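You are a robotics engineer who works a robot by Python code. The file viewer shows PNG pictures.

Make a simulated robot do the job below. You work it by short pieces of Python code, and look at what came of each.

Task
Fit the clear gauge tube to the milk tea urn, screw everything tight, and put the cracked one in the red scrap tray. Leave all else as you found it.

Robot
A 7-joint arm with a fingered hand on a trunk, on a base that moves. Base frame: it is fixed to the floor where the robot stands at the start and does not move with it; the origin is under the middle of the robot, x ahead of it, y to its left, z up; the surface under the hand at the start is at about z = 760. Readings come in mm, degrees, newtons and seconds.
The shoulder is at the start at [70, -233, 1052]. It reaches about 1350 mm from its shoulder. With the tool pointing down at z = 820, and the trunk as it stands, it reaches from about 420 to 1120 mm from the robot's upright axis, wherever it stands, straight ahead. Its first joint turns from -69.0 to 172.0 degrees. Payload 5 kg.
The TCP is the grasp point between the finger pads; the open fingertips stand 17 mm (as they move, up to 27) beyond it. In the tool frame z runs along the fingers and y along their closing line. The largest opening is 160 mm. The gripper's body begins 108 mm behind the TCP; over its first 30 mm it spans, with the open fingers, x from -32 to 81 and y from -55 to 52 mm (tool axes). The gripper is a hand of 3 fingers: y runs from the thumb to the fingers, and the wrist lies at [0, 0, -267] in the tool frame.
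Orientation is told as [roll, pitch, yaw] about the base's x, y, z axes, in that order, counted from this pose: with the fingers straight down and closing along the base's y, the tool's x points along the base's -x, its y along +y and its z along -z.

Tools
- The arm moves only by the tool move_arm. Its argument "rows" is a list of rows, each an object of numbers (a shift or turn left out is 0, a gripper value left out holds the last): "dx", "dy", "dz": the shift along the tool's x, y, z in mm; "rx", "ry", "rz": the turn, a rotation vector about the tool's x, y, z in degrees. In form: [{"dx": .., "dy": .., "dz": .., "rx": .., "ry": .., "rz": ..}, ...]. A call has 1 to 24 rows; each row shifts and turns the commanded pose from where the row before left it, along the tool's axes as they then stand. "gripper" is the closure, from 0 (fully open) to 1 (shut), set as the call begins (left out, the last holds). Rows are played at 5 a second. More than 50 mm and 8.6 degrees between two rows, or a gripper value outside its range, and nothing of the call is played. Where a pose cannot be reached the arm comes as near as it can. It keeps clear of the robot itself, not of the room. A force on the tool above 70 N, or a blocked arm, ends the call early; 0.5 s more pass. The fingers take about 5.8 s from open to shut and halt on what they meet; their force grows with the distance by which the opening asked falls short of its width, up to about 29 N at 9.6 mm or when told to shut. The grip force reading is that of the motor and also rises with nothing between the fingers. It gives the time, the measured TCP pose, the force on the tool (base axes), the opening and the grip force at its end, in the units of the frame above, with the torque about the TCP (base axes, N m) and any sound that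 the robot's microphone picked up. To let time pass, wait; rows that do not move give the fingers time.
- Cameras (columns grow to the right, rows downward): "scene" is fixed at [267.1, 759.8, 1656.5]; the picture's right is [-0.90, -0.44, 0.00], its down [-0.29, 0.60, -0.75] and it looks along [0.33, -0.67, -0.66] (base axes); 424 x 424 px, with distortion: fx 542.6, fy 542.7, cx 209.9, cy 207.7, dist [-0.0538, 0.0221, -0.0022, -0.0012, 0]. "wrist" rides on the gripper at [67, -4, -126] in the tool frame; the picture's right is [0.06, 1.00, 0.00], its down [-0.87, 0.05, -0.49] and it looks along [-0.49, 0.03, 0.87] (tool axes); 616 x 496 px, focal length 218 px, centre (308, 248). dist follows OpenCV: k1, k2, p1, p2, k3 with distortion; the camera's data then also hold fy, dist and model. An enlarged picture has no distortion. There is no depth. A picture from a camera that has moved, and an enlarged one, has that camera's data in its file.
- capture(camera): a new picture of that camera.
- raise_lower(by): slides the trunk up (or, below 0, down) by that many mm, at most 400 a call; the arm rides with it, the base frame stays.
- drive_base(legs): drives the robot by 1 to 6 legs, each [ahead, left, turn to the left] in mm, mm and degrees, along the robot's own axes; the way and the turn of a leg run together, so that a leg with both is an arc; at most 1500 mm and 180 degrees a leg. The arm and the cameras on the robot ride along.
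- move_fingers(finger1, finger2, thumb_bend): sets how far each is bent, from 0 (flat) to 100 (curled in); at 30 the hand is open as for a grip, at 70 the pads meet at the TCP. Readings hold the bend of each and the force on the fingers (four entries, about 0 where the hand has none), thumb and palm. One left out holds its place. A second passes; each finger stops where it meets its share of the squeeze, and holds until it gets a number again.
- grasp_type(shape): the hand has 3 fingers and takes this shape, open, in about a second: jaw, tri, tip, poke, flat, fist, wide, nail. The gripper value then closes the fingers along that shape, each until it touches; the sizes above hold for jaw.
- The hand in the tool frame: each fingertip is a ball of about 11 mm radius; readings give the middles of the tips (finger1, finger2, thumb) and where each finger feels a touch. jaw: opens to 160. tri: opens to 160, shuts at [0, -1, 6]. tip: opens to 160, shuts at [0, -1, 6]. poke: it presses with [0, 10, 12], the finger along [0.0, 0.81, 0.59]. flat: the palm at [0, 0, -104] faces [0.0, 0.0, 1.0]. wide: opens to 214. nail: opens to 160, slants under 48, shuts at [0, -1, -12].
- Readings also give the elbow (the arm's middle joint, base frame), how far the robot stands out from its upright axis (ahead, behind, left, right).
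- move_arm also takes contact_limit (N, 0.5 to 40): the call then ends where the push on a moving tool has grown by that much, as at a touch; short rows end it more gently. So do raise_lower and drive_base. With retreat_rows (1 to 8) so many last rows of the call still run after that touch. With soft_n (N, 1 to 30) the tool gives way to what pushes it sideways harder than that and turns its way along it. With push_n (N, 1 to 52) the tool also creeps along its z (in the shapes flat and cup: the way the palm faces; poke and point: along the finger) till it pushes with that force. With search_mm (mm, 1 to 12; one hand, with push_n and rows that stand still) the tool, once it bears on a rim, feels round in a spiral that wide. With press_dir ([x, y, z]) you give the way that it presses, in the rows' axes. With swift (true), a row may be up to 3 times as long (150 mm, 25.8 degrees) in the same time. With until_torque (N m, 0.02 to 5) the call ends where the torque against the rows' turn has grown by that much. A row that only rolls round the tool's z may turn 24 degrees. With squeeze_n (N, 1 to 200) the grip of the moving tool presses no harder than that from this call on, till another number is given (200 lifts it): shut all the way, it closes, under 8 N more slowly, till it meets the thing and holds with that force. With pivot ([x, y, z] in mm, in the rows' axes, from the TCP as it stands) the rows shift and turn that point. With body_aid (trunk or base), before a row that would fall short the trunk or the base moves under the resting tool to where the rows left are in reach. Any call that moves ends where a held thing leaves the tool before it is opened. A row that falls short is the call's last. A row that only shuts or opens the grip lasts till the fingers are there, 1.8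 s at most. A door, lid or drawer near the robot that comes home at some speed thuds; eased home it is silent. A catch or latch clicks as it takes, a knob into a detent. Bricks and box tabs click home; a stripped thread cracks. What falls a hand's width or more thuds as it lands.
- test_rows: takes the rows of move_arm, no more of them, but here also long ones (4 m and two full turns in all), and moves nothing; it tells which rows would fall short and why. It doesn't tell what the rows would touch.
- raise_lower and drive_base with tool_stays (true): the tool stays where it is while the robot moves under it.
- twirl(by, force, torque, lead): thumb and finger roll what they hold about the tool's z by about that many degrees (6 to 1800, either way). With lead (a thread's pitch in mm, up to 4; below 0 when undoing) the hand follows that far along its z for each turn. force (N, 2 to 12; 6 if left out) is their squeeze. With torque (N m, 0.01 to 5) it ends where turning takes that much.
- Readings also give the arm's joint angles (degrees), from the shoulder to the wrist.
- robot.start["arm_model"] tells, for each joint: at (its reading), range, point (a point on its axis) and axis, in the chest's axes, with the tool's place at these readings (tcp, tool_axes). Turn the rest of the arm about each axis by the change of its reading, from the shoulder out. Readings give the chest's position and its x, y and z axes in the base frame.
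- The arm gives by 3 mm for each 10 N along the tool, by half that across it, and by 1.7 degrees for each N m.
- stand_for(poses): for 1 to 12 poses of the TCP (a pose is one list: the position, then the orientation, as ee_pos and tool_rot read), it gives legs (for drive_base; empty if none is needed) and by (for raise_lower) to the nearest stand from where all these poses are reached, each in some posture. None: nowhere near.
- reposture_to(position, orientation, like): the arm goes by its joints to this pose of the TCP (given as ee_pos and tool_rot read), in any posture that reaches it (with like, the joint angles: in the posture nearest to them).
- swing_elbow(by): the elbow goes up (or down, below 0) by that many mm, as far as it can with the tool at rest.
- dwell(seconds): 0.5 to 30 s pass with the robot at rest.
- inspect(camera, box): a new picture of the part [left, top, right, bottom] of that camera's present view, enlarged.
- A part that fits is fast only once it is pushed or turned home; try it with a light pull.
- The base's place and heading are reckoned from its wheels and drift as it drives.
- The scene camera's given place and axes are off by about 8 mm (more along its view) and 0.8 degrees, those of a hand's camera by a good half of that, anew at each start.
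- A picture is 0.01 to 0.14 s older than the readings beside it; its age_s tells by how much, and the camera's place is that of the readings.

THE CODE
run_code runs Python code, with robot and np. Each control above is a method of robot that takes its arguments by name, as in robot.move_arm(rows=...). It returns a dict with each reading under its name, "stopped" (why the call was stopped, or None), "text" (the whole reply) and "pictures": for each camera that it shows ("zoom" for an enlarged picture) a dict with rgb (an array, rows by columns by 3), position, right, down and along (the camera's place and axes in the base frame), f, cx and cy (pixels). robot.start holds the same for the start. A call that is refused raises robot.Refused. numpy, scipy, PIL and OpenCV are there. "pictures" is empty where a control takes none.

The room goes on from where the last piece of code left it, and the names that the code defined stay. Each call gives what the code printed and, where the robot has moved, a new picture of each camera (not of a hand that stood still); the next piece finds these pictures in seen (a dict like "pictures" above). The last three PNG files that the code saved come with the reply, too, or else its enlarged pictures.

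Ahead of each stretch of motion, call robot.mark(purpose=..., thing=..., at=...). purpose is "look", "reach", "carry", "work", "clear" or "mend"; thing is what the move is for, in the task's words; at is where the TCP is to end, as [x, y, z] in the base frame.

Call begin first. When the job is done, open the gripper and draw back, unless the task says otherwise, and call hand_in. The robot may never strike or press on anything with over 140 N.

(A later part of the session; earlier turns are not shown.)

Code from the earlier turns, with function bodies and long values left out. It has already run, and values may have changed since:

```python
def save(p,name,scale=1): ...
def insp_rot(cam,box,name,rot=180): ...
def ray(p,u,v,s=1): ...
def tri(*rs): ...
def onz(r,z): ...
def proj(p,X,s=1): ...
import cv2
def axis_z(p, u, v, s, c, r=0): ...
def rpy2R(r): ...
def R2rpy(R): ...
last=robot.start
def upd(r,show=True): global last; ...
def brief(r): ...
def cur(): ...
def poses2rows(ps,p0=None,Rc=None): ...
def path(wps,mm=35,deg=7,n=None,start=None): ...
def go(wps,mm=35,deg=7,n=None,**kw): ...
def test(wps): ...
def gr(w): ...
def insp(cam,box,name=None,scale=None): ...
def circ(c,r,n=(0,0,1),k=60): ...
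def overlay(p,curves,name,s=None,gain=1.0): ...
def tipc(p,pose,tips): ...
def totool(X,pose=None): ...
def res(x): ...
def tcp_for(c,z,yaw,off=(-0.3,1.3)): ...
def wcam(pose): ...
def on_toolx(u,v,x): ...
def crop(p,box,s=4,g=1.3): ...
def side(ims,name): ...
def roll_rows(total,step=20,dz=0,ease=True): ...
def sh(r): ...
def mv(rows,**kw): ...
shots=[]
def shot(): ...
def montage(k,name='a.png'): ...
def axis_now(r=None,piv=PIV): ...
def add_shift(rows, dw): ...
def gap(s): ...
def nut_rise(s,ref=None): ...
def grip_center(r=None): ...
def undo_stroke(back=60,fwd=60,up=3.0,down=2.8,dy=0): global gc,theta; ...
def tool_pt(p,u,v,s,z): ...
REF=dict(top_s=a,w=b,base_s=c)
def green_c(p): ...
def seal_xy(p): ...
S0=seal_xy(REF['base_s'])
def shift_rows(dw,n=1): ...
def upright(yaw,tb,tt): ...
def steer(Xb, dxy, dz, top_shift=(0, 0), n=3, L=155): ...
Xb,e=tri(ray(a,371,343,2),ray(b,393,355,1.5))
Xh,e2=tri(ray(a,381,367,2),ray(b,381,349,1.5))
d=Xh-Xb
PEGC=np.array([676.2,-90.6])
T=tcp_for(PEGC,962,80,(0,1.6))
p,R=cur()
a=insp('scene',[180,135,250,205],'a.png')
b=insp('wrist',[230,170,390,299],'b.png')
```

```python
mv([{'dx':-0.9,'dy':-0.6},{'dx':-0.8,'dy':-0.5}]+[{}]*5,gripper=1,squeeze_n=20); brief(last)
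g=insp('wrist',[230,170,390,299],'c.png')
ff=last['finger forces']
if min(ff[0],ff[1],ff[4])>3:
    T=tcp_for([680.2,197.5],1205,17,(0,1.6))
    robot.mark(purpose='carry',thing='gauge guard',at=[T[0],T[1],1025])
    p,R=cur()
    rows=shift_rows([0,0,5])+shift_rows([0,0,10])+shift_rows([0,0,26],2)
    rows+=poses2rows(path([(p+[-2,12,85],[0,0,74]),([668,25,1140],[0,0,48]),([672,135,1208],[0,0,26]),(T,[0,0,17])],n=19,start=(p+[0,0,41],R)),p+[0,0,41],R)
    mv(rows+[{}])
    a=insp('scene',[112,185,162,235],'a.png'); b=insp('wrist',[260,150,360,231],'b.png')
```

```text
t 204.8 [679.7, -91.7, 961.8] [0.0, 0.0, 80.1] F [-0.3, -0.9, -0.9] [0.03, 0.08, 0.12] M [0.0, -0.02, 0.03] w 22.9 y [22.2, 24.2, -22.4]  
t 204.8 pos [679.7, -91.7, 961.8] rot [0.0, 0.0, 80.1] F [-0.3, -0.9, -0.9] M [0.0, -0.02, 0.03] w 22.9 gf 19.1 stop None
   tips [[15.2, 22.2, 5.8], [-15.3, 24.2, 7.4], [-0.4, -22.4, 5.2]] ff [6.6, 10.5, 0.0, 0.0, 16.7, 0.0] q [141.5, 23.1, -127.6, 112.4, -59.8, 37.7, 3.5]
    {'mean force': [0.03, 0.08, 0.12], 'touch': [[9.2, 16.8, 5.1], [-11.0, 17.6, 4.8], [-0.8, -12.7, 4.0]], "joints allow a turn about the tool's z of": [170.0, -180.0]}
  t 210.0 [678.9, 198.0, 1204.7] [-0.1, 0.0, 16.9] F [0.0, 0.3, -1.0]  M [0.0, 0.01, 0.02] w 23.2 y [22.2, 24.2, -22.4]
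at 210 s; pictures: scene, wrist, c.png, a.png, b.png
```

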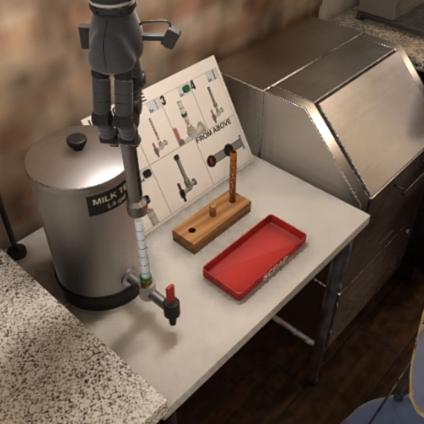

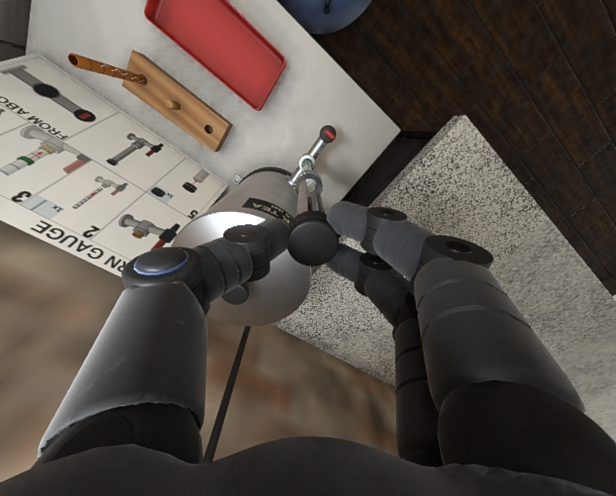

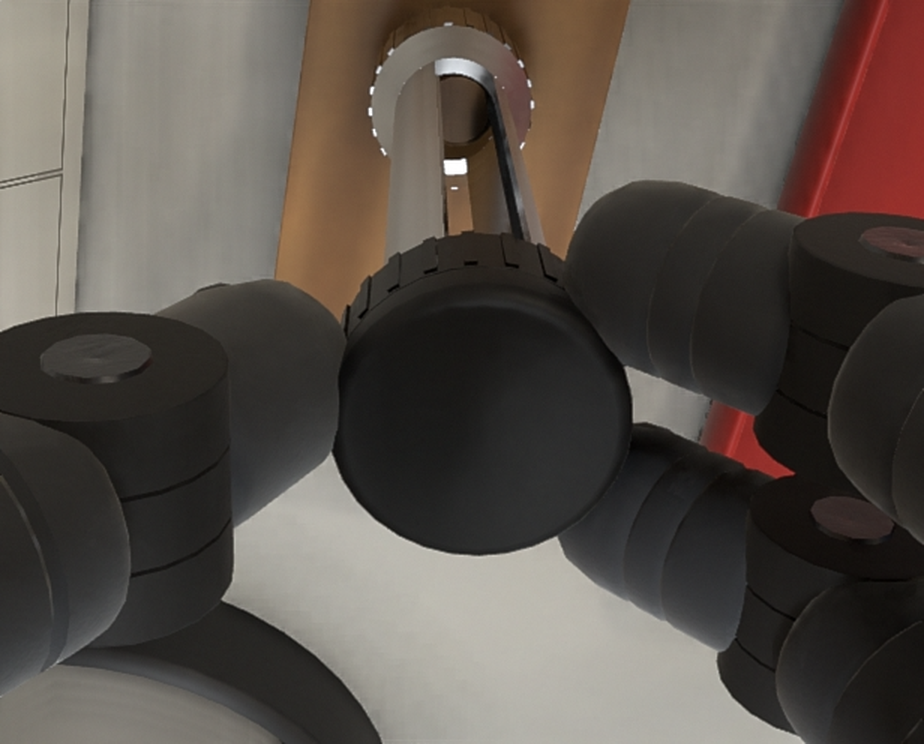

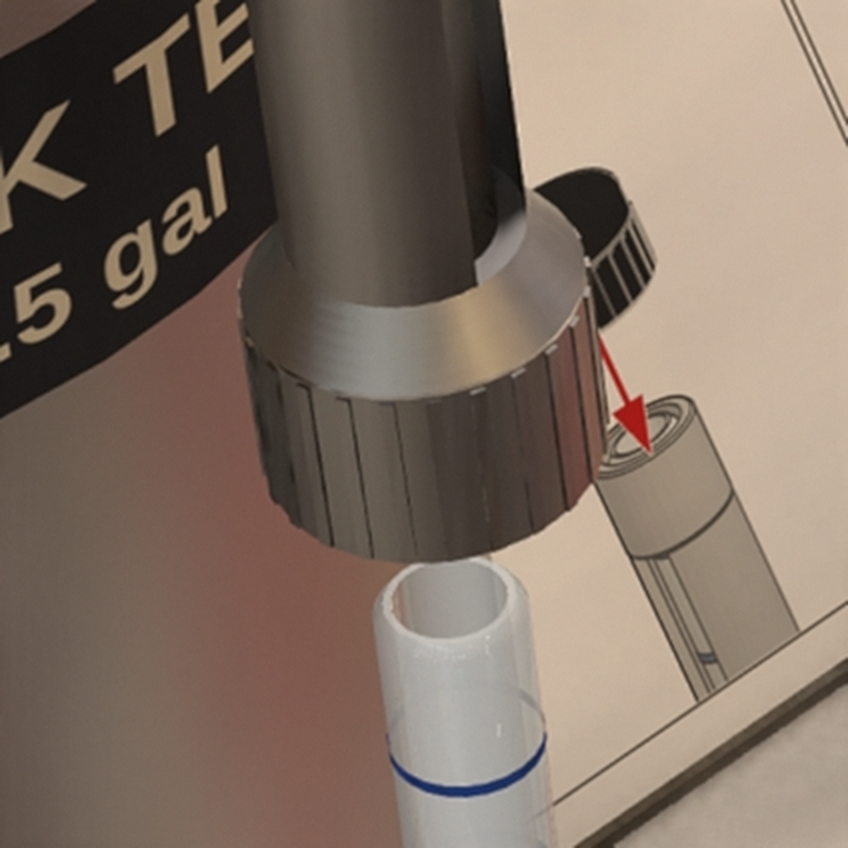

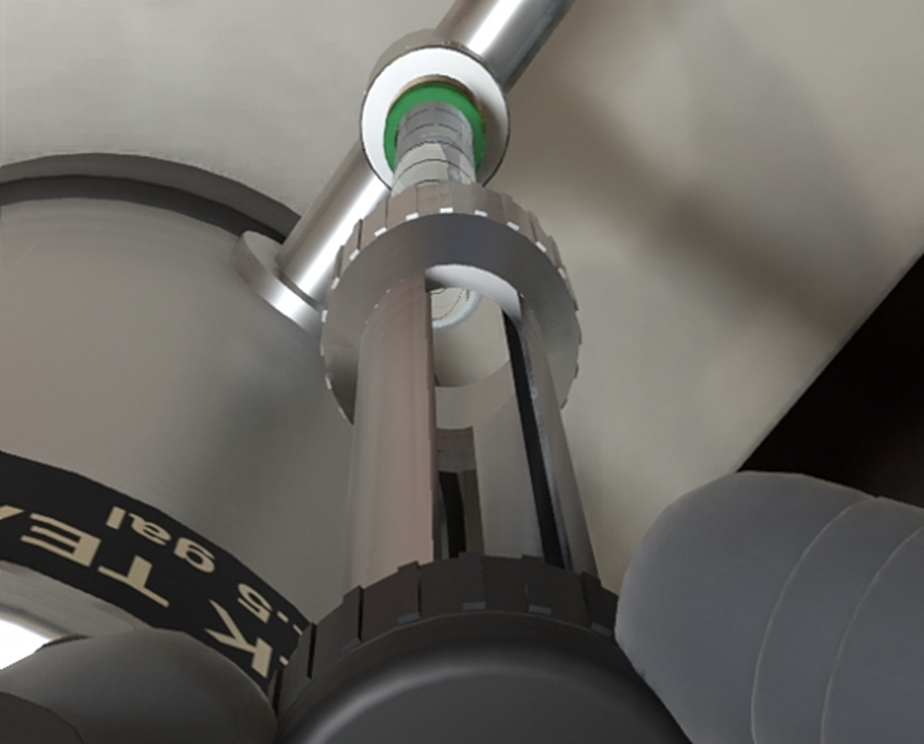

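```python
Xn,e=tri(ray(a,413,287,2),ray(b,451,345,1.5)); Xt,e2=tri(ray(a,447,600,2),ray(b,437,284,1.5)); print(Xn,e,Xt,e2,totool(Xn))
p,R=cur(); print('cap',p+R@np.array([-0.3,2.9,0]))
cs=[circ(Xn,17.3),circ(Xn-[0,0,22],17.3),circ(Xt,6.8)]
overlay(a,cs,'a.png');overlay(b,cs,'b.png')
print('base',tri(ray(REF['base_s'],406,520,2),ray(b,436,125,1.5)))
```

```text
[ 678.4  198.3 1059.6] [0.6566138401422948, 0.6566138401423511] [ 680.3  196.8 1015.2] [0.3095188838003433, 0.3095188838002816] [  0.4   0.7 145.1]
cap [ 678.3  200.9 1204.7]
base (array([680.8, 195.6, 849.1]), [0.6861433248842644, 0.6861433248843767])
at 210 s; pictures: a.png, b.png
```

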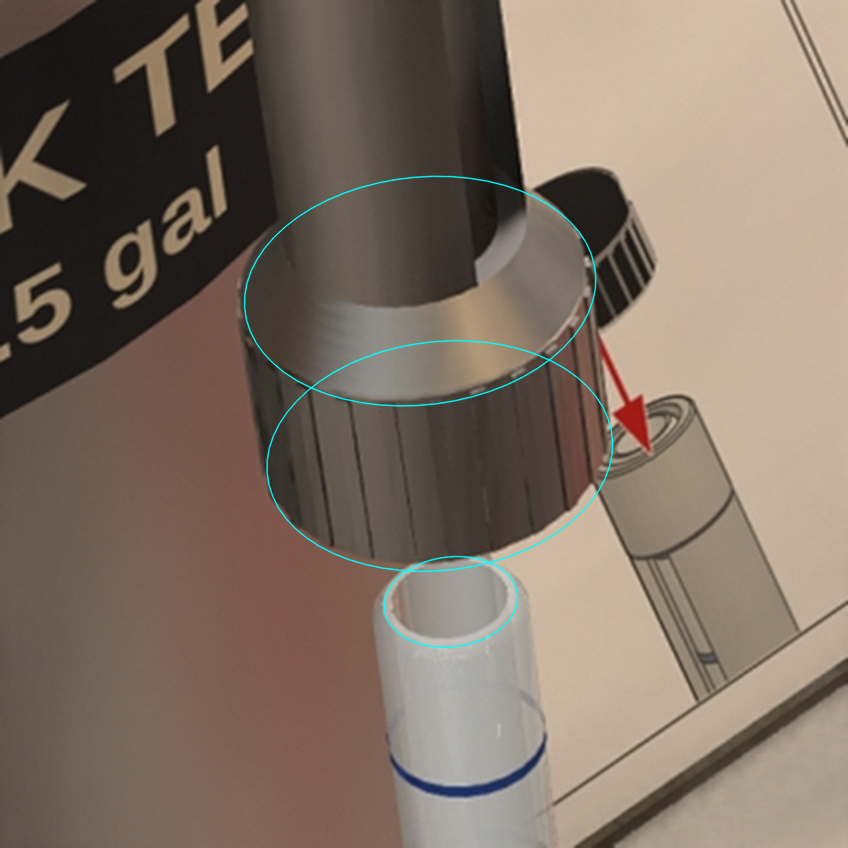

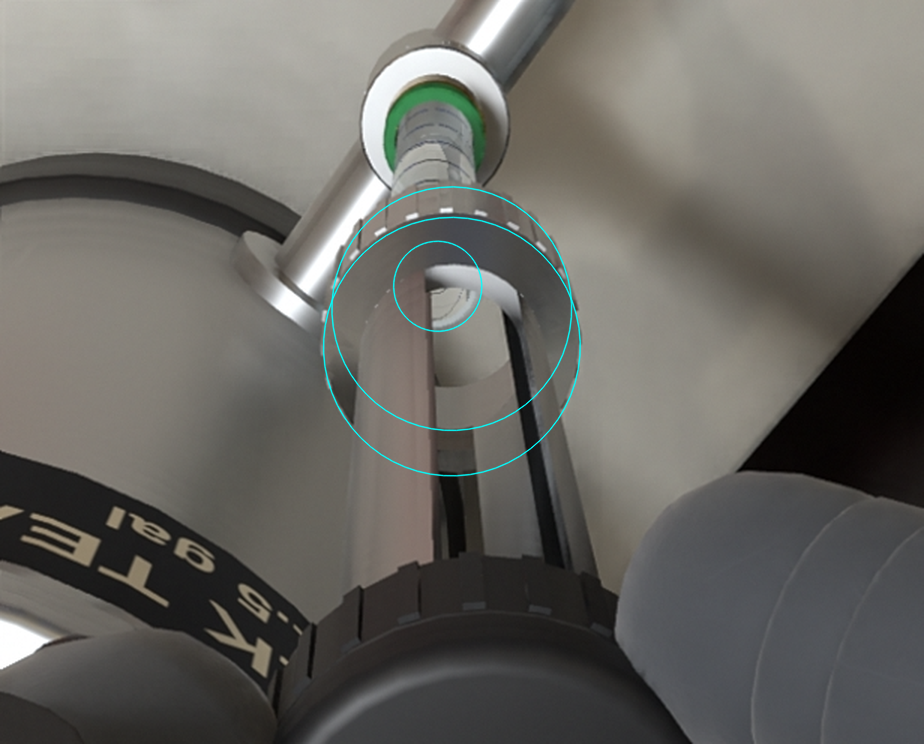

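```python
d=Xt-Xn
mv(steer(Xn,d[:2],-16,top_shift=(1.9,-2.7),n=3,L=165))
mv(shift_rows([0,0,-40],8)+shift_rows([0,0,-92],12),contact_limit=3)
a=insp('scene',[120,248,172,300],'a.png'); b=insp('wrist',[260,150,360,231],'b.png')
```

```text
t 211.1 [679.9, 196.2, 1188.8] [0.0, 0.0, 16.9] F [-0.4, -0.8, -1.8]  M [-0.01, -0.03, 0.0] w 23.2 y [22.2, 24.2, -22.4]  
  t 216.9 [682.9, 195.6, 1056.9] [0.0, -0.1, 16.9] F [-0.4, 0.1, -1.1]  M [0.0, 0.0, -0.01] w 23.3 y [22.2, 24.2, -22.4]
at 217 s; pictures: scene, wrist, a.png, b.png
```

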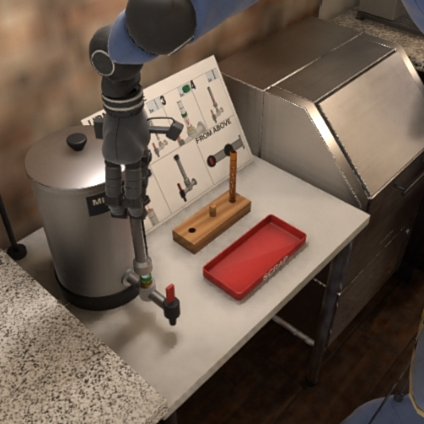

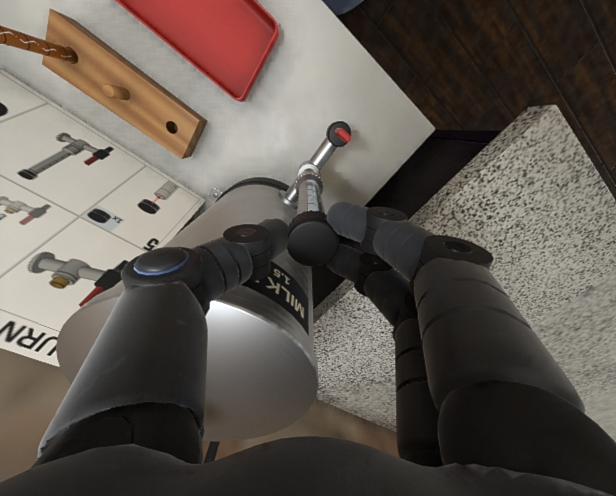

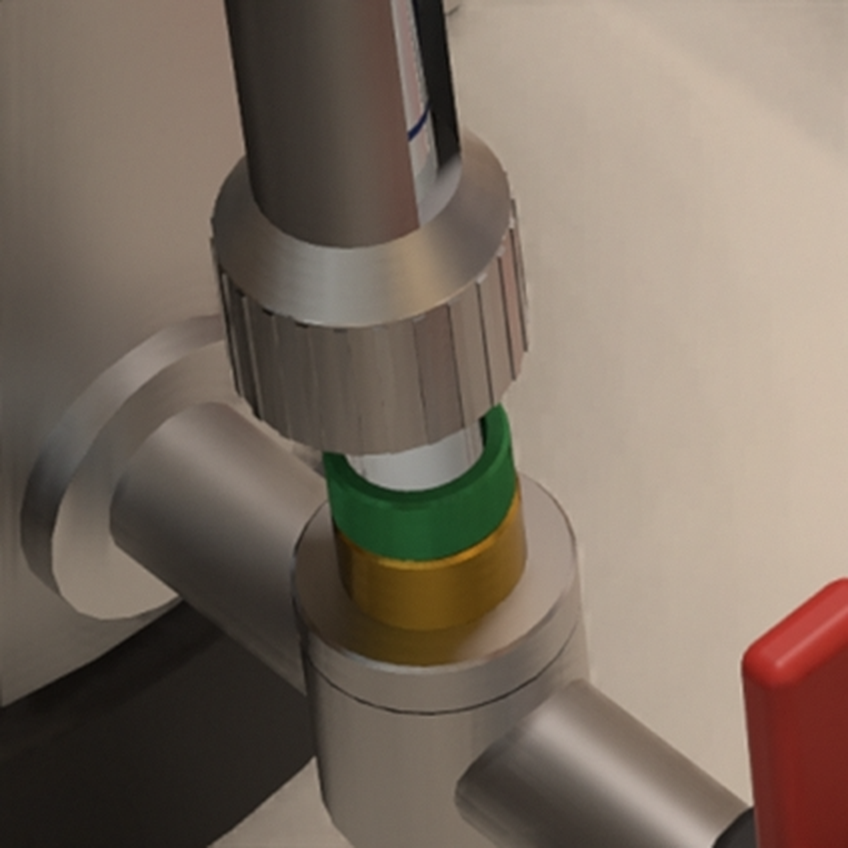

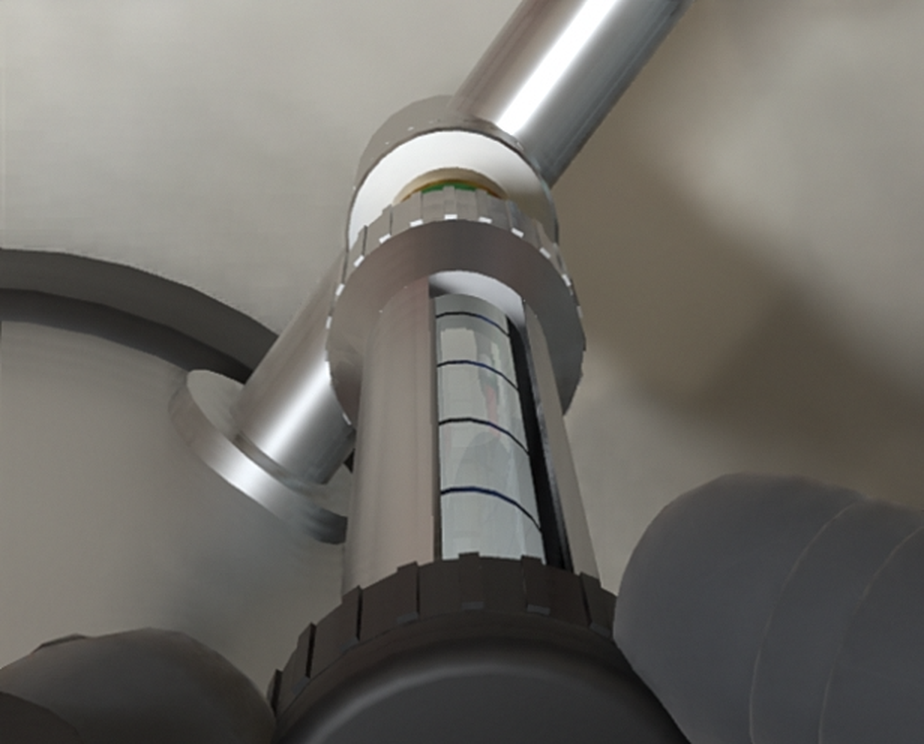

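```python
Xn,e=tri(ray(a,363,220,2),ray(b,455,352,1.5)); Xs,e2=tri(ray(a,435,566,2),ray(b,453,247,1.5)); print(Xn,e,Xs,e2)
d=Xs-Xn; print(d)
dd=np.clip(d[:2],-2,2)
mv(steer(Xn,dd*0.8,-8,top_shift=(-1.3,0),n=2,L=165)+shift_rows([0,0,-21],7)+shift_rows([0,0,-7],5),contact_limit=3.5)
shot(); print('rise',nut_rise(shots[-1][0]))
save(shots[-1][0],'a.png',2); b=insp('wrist',[260,150,360,231],'b.png')
```

```text
[683.3 197.4 910. ] [0.38062262614110665, 0.3806226261414077] [680.8 196.4 849.8] [1.3712567782866154, 1.3712567782866987]
[ -2.5  -1.  -60.2]
  t 219.6 [678.8, 195.2, 1030.5] [-0.1, 0.0, 16.9] F [-0.7, 0.6, -0.1]  M [-0.01, -0.03, -0.02] w 23.1 y [21.2, 23.4, -22.4] stopped in row 10: the force on the tool changed by as much as was asked; the commanded pose now lies on the row's line, as far along as the tool got 
     ["stopped in row 10: the force on the tool changed by as much as was asked; the commanded pose now lies on the row's line, as far along as the tool got"]
rise 9.64
at 220 s; pictures: scene, wrist, a.png, b.png
```

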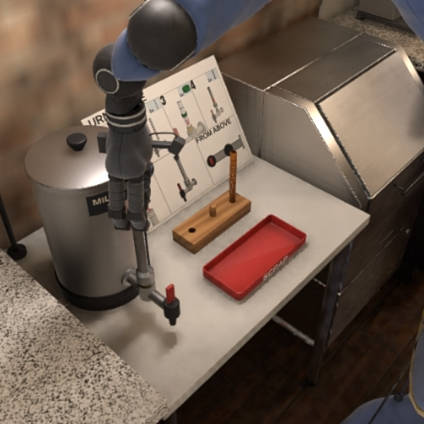

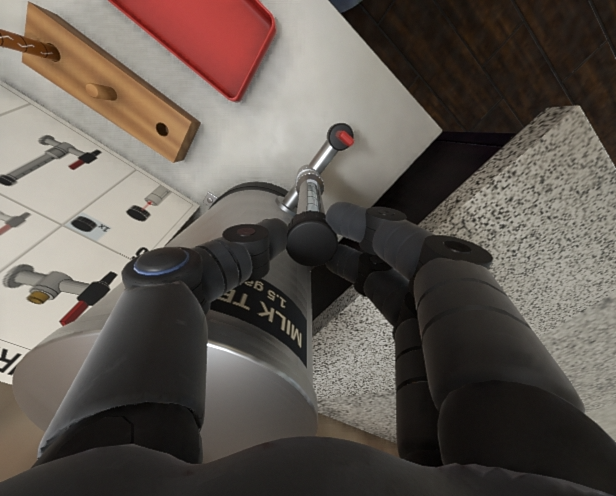

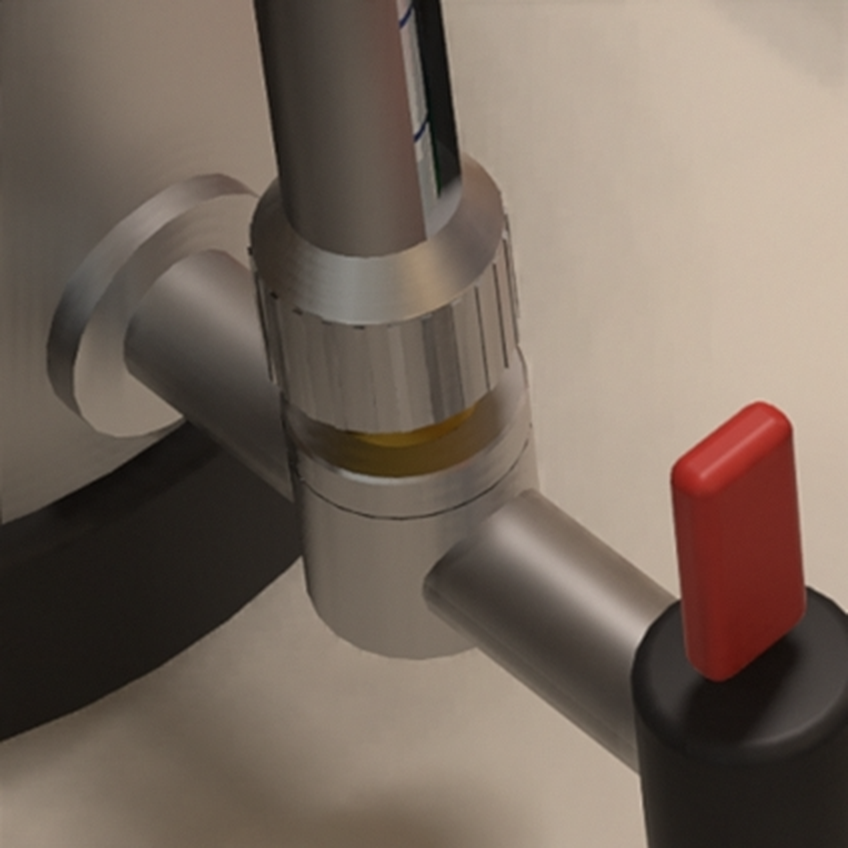

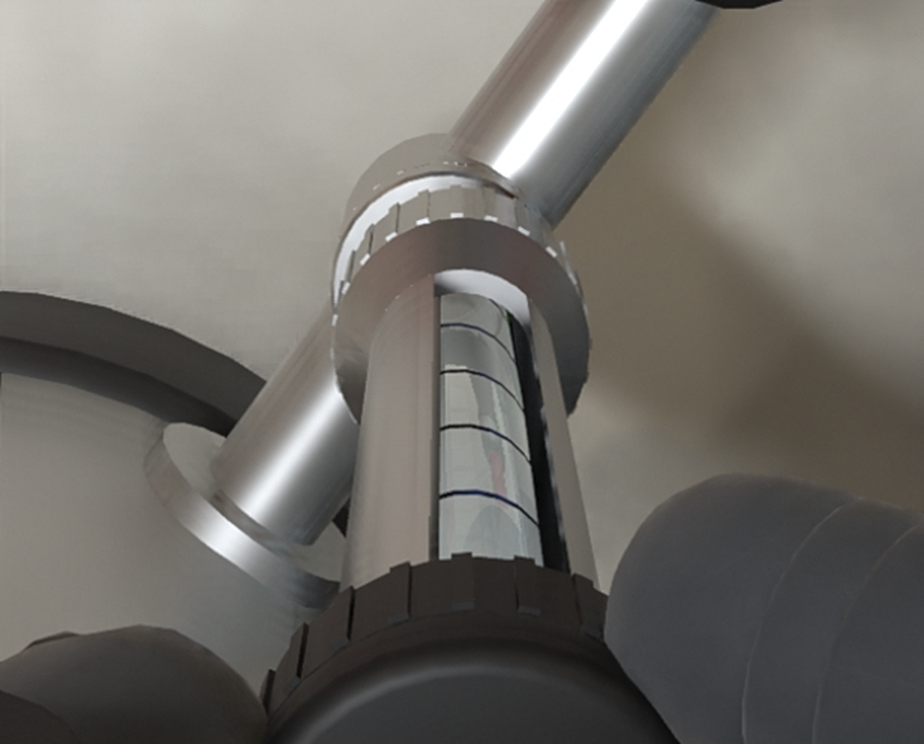

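```python
side([crop(shots[-3][0],(110,40,290,290),2),crop(shots[-2][0],(110,40,290,290),2),crop(shots[-1][0],(110,40,290,290),2)],'a.png')
s=shots[-1][0]
Xn,e=tri(ray(s,379,226,2),ray(b,461,350,1.5)); Xs,e2=tri(ray(REF['base_s'],406,520,2),ray(b,446,300,1.5)); print(Xn,e,Xs,e2,Xs-Xn)
overlay(b,[circ(Xn,17.3),circ(Xs,17)],'b.png'); overlay(s,[circ(Xn,17.3),circ(Xs,17)],'c.png')
```

```text
[680.  198.4 886.3] [0.9064874223785647, 0.9064874223783416] [681.3 196.7 850.4] [1.777042429301597, 1.7770424293016083] [  1.3  -1.7 -35.9]
at 220 s; pictures: a.png, b.png, c.png
```

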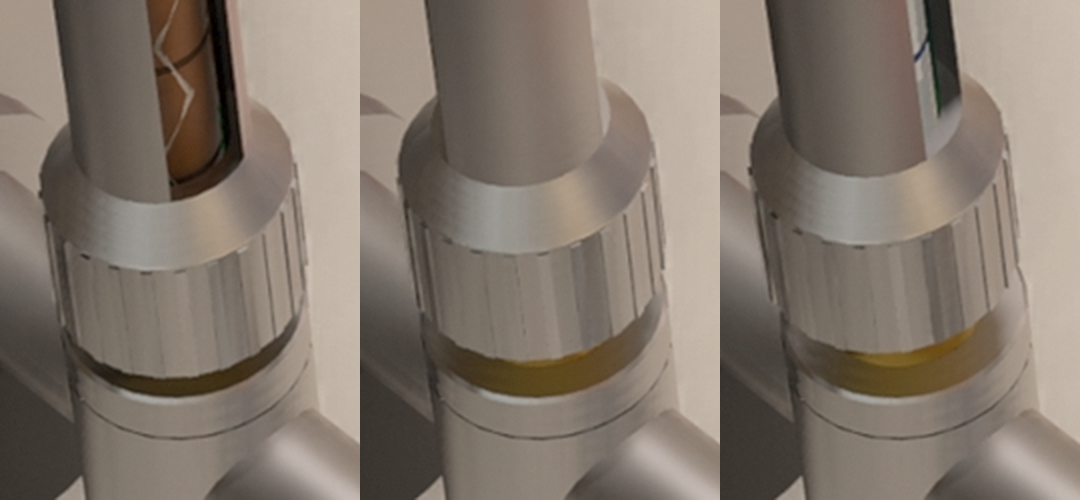

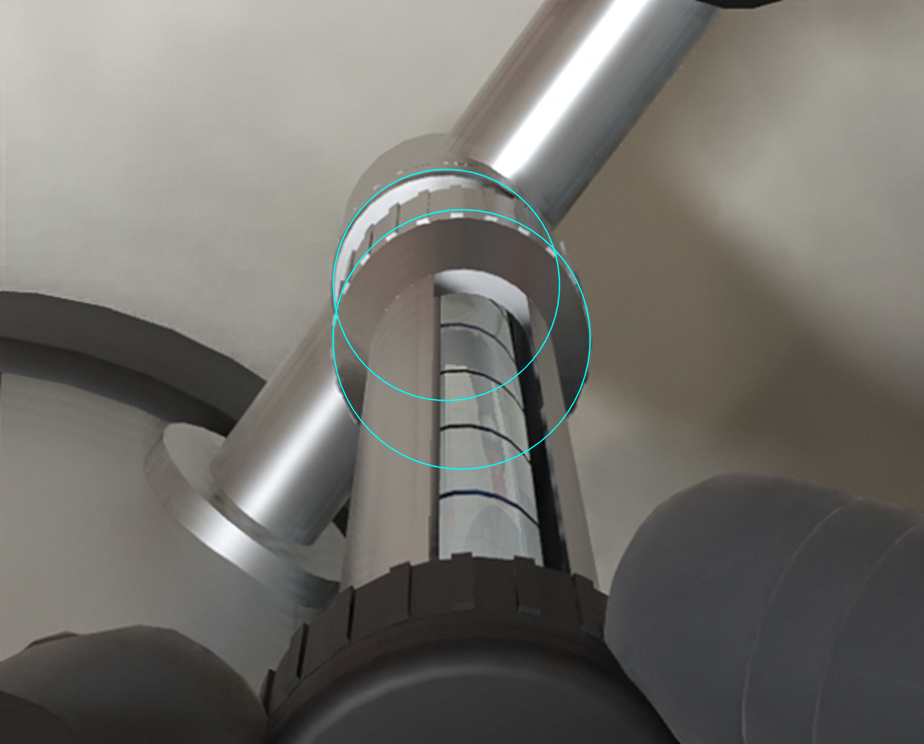

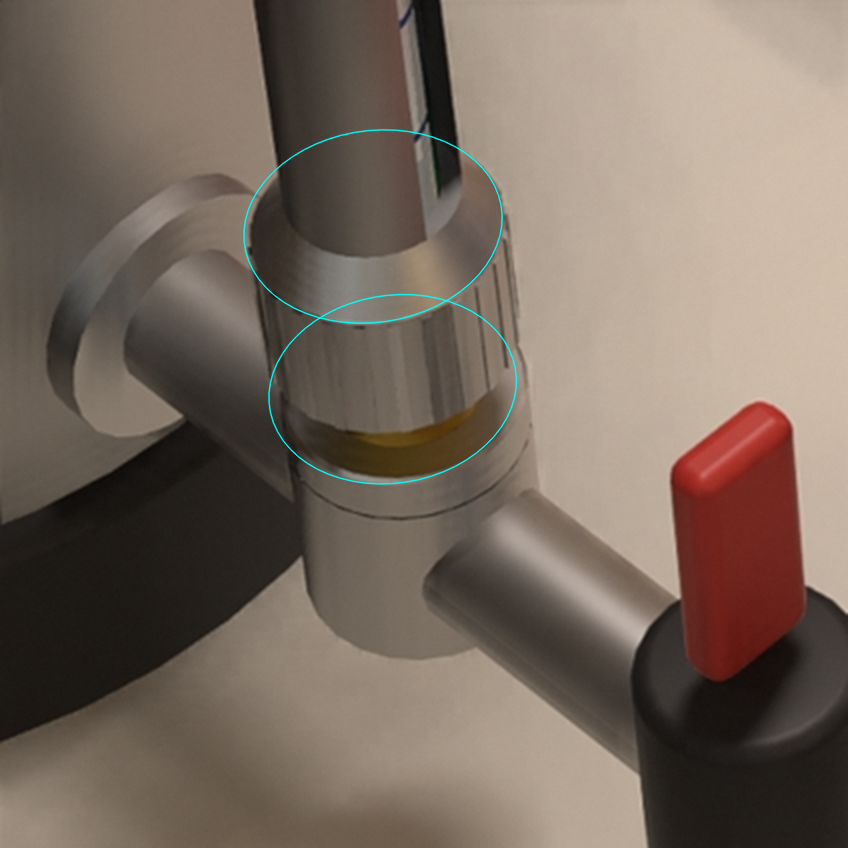

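```python
mv(steer(Xn,(0.2,-1.7),0.3,top_shift=(0.8,-0.3),n=2,L=165)+shift_rows([0,0,-10],6),contact_limit=3.5)
shot(); print('rise',nut_rise(shots[-1][0]))
b=insp('wrist',[260,150,360,231],'b.png')
side([crop(shots[-4][0],(110,40,290,290),2),crop(shots[-2][0],(110,40,290,290),2),crop(shots[-1][0],(110,40,290,290),2)],'a.png')
```

```text
t 221.1 [679.3, 195.5, 1030.4] [-0.2, 0.5, 17.0] F [-0.3, -0.7, -0.4]  M [-0.04, -0.01, 0.02] w 23.1 y [21.2, 23.4, -22.4] stopped in row 5: the force on the tool changed by as much as was asked; the commanded pose now lies on the row's line, as far along as the tool got 
     ["stopped in row 5: the force on the tool changed by as much as was asked; the commanded pose now lies on the row's line, as far along as the tool got"]
rise 9.6
at 221 s; pictures: scene, wrist, b.png, a.png
```

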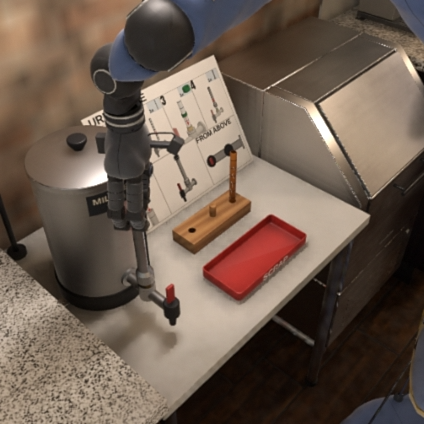

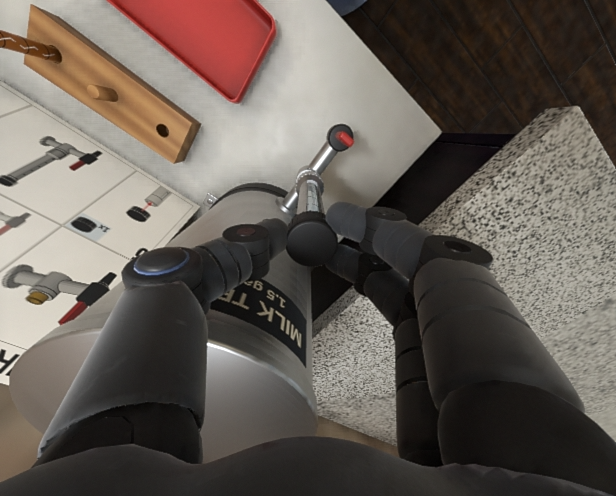

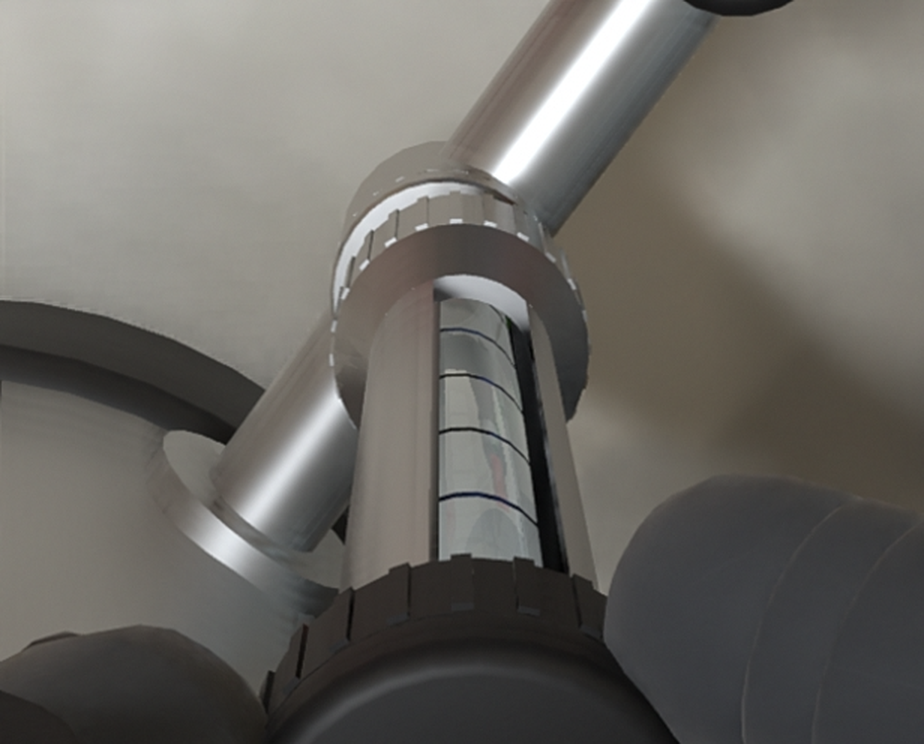

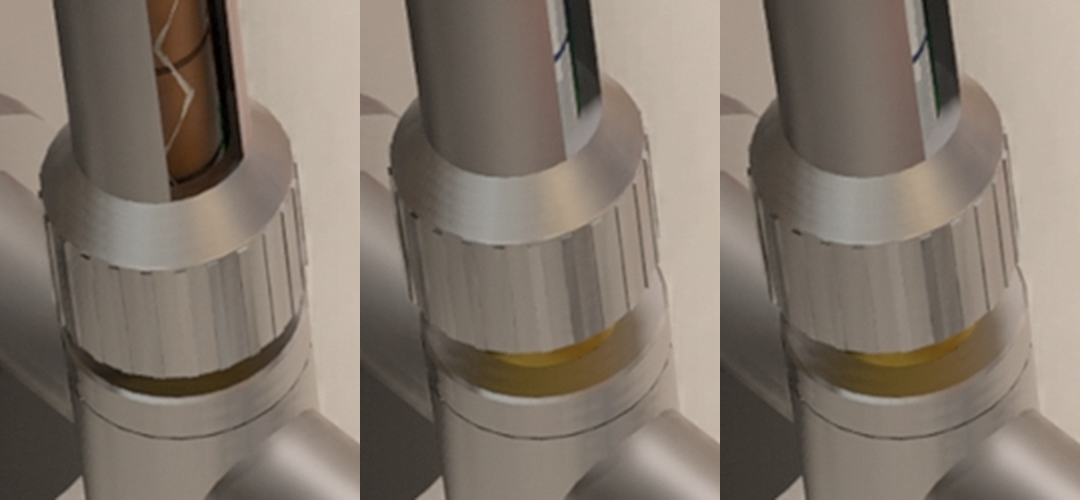

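```python
mv(steer(Xn,(0.3,-0.7),2.5,top_shift=(0.3,-0.7),n=2,L=165)+[{}])
shot(); print('rise',nut_rise(shots[-1][0]))
b=insp('wrist',[260,150,360,231],'b.png')
side([crop(shots[-5][0],(110,40,290,290),2),crop(shots[-2][0],(110,40,290,290),2),crop(shots[-1][0],(110,40,290,290),2)],'a.png')
```

```text
t 221.8 [680.4, 194.4, 1033.4] [-0.1, 0.5, 17.0] F [0.0, -0.8, -1.3]  M [-0.01, 0.0, 0.01] w 23.1 y [21.2, 23.4, -22.4]  
rise 12.03
at 222 s; pictures: scene, wrist, b.png, a.png
```

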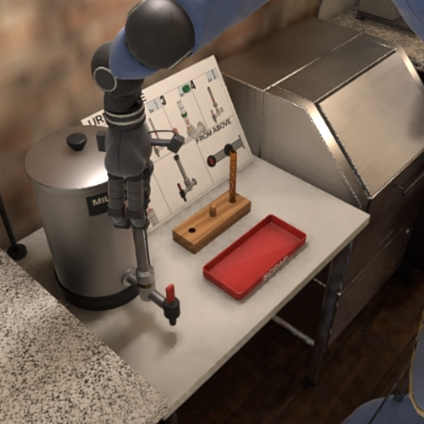

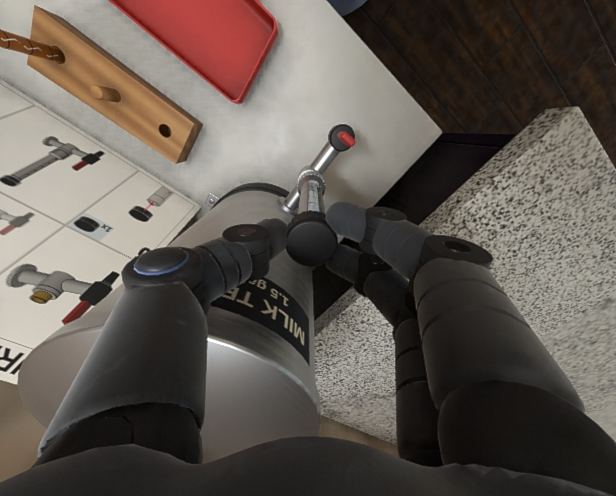

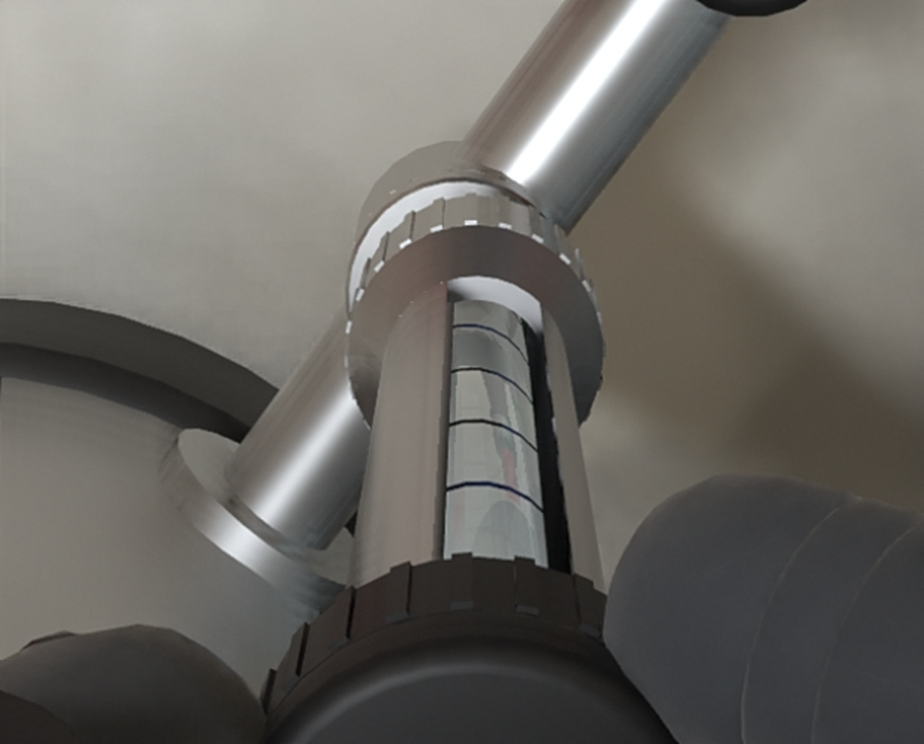

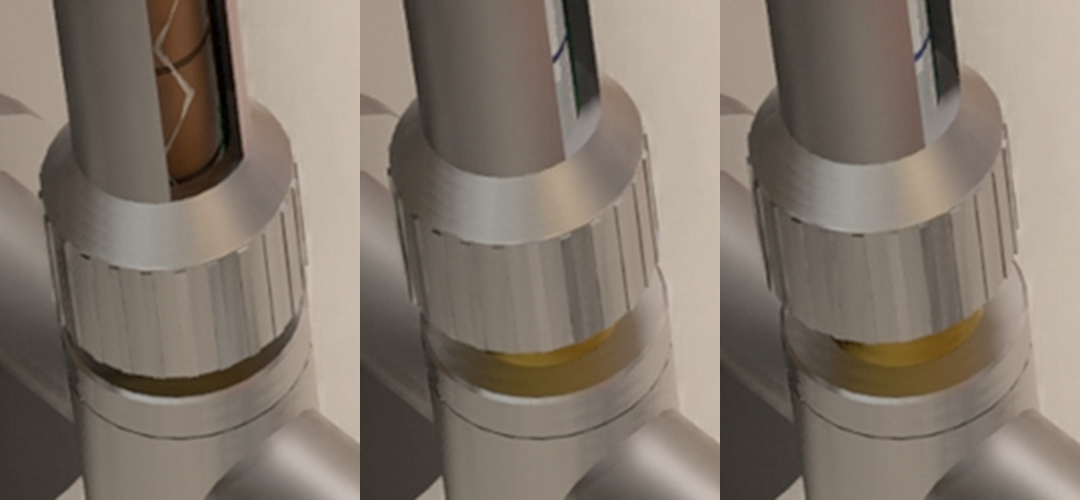

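```python
mv(steer(Xn,(0.3,-1.8),0,top_shift=(0,0.3),n=2,L=165)+[{}])
shot(); print('rise',nut_rise(shots[-1][0]))
b=insp('wrist',[260,150,360,231],'b.png')
side([crop(shots[-6][0],(110,40,290,290),2),crop(shots[-2][0],(110,40,290,290),2),crop(shots[-1][0],(110,40,290,290),2)],'a.png')
```

```text
t 222.8 [679.4, 196.0, 1035.5] [-0.9, 0.4, 17.0] F [-0.4, -1.0, -0.7]  M [0.02, -0.01, 0.03] w 23.1 y [21.2, 23.4, -22.4]  
rise 13.97
at 223 s; pictures: scene, wrist, b.png, a.png
```

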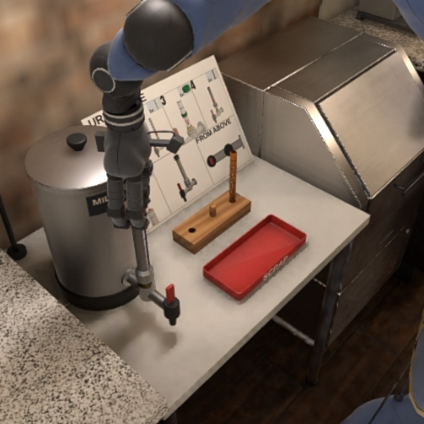

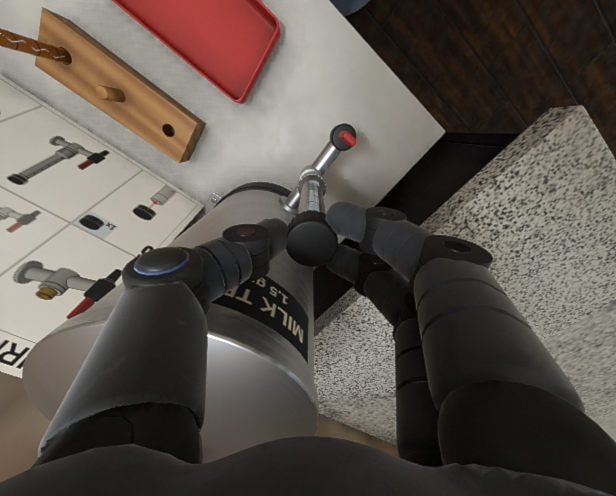

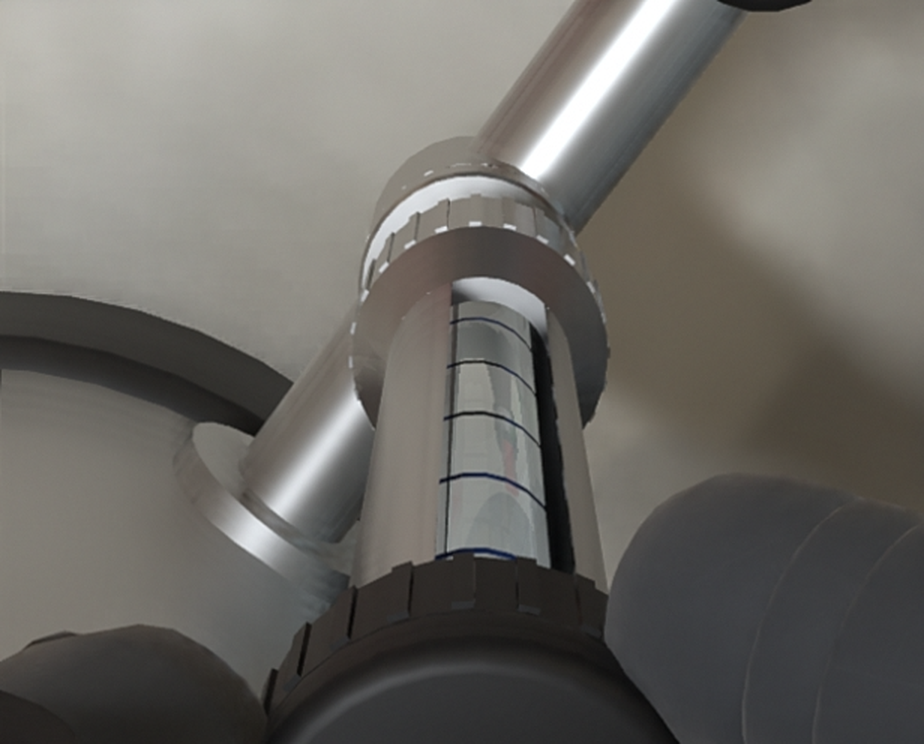

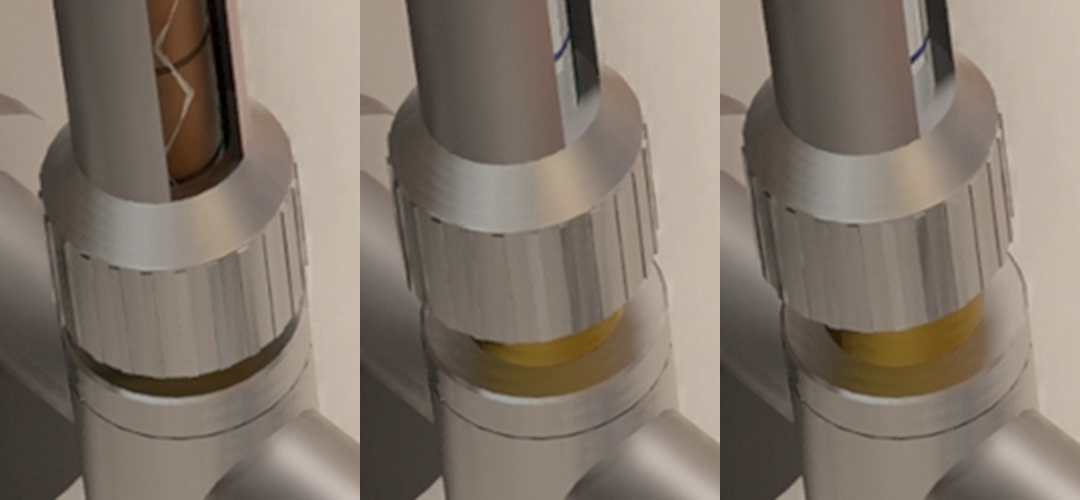

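```python
def nut_shift(s,ref):
    g0=cv2.cvtColor(ref['rgb'].astype(np.uint8),cv2.COLOR_RGB2GRAY); g=cv2.cvtColor(s['rgb'].astype(np.uint8),cv2.COLOR_RGB2GRAY)
    return g0,g
def lateral(rayA,rayB,A):
    # sideways distance of rayB from the vertical through A (A on rayA), and the direction it is measured in
    o,d=rayB; n=np.cross(d,[0,0,1]); n/=np.linalg.norm(n); return n[:2],float(n@(o-A))
ref=shots[-6][0]; s=shots[-1][0]
rA=ray(ref,166+220,172+80,2); A=onz(rA,878)
n1,l1=lateral(rA,ray(s,151+220,122+80,2),A)
Bw=onz(ray(b,472,291,1.5),851); Nw=onz(ray(b,479,358,1.5),851+22.5+14)
ty=cur()[1][:2,1]
print(n1,l1,Nw-Bw,ty@(Nw-Bw)[:2], np.linalg.solve(np.array([n1,ty]),[l1,ty@(Nw-Bw)[:2]]))
z=insp('wrist',[290,165,334,200],'b.png'); z2=insp('scene',[130,260,165,295],'a.png')
overlay(z,[circ(Bw,17),circ(Nw,17.3)],'b.png')
```

```text
[-0.8 -0.6] -1.198698503190683 [ 0.7  1.4 36.5] 1.181556871344223 [0.5 1.4]
at 223 s; pictures: a.png, b.png
```

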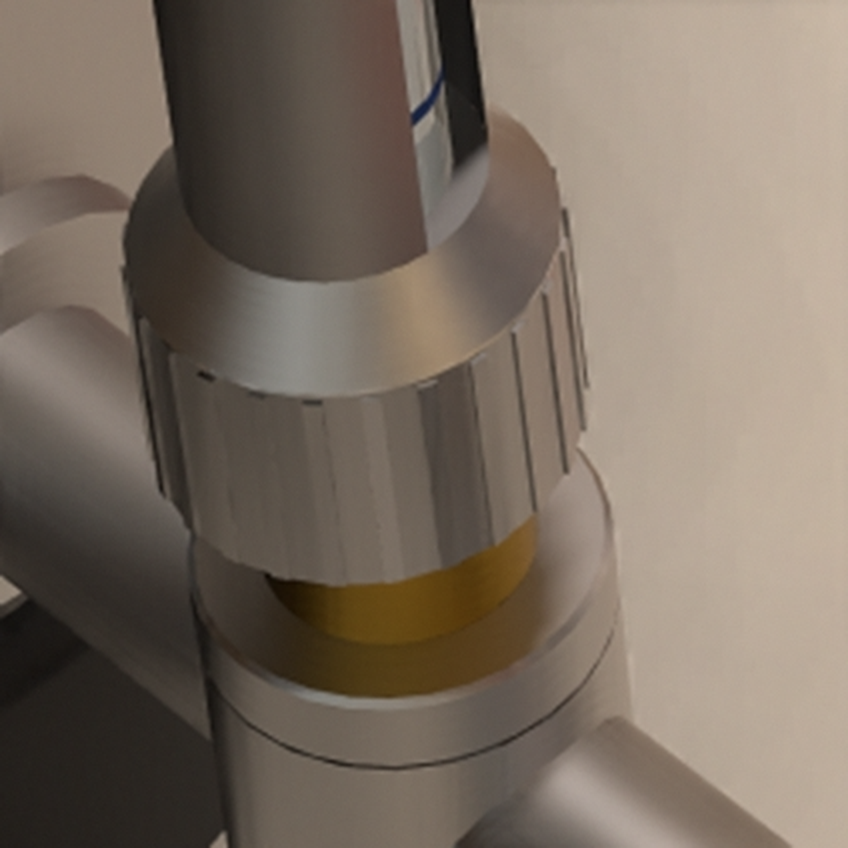

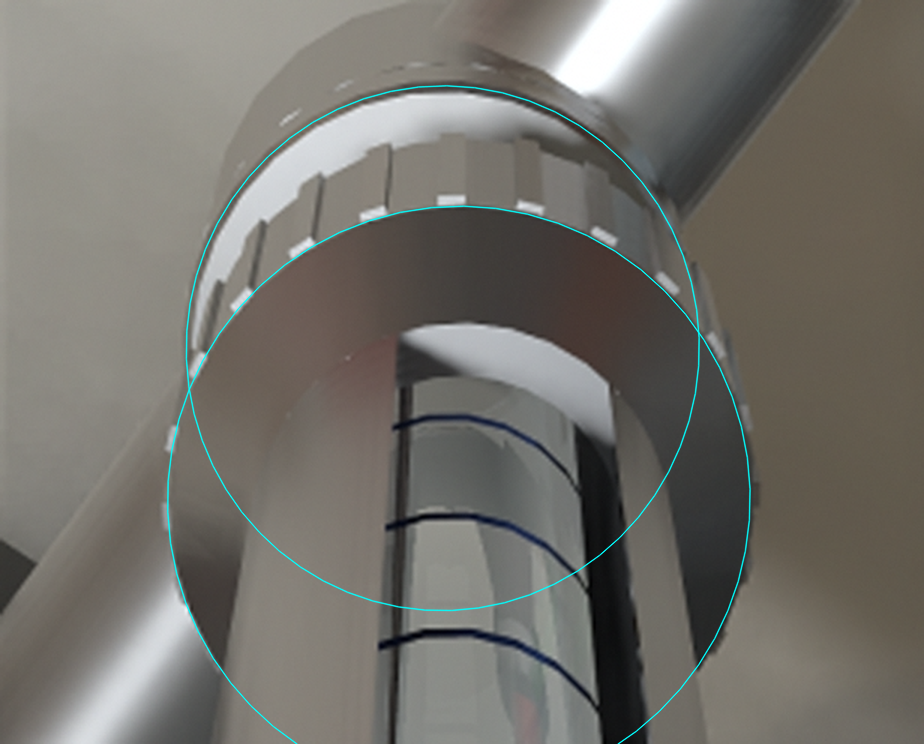

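```python
mv(shift_rows([-0.5,-1.7,0],2)+[{}]+shift_rows([0,0,-13],8),contact_limit=3.5)
shot(); print('rise',nut_rise(shots[-1][0]))
b=insp('wrist',[260,150,360,231],'b.png')
side([crop(ref,(110,40,290,290),2),crop(shots[-2][0],(110,40,290,290),2),crop(shots[-1][0],(110,40,290,290),2)],'a.png')
```

```text
t 224.7 [680.8, 194.7, 1031.1] [-0.9, 0.4, 17.0] F [0.0, -0.3, 0.2]  M [0.0, -0.01, 0.02] w 23.1 y [21.2, 23.4, -22.4] stopped in row 7: the force on the tool changed by as much as was asked; the commanded pose now lies on the row's line, as far along as the tool got 
     ["stopped in row 7: the force on the tool changed by as much as was asked; the commanded pose now lies on the row's line, as far along as the tool got"]
rise 10.99
at 225 s; pictures: scene, wrist, b.png, a.png
```

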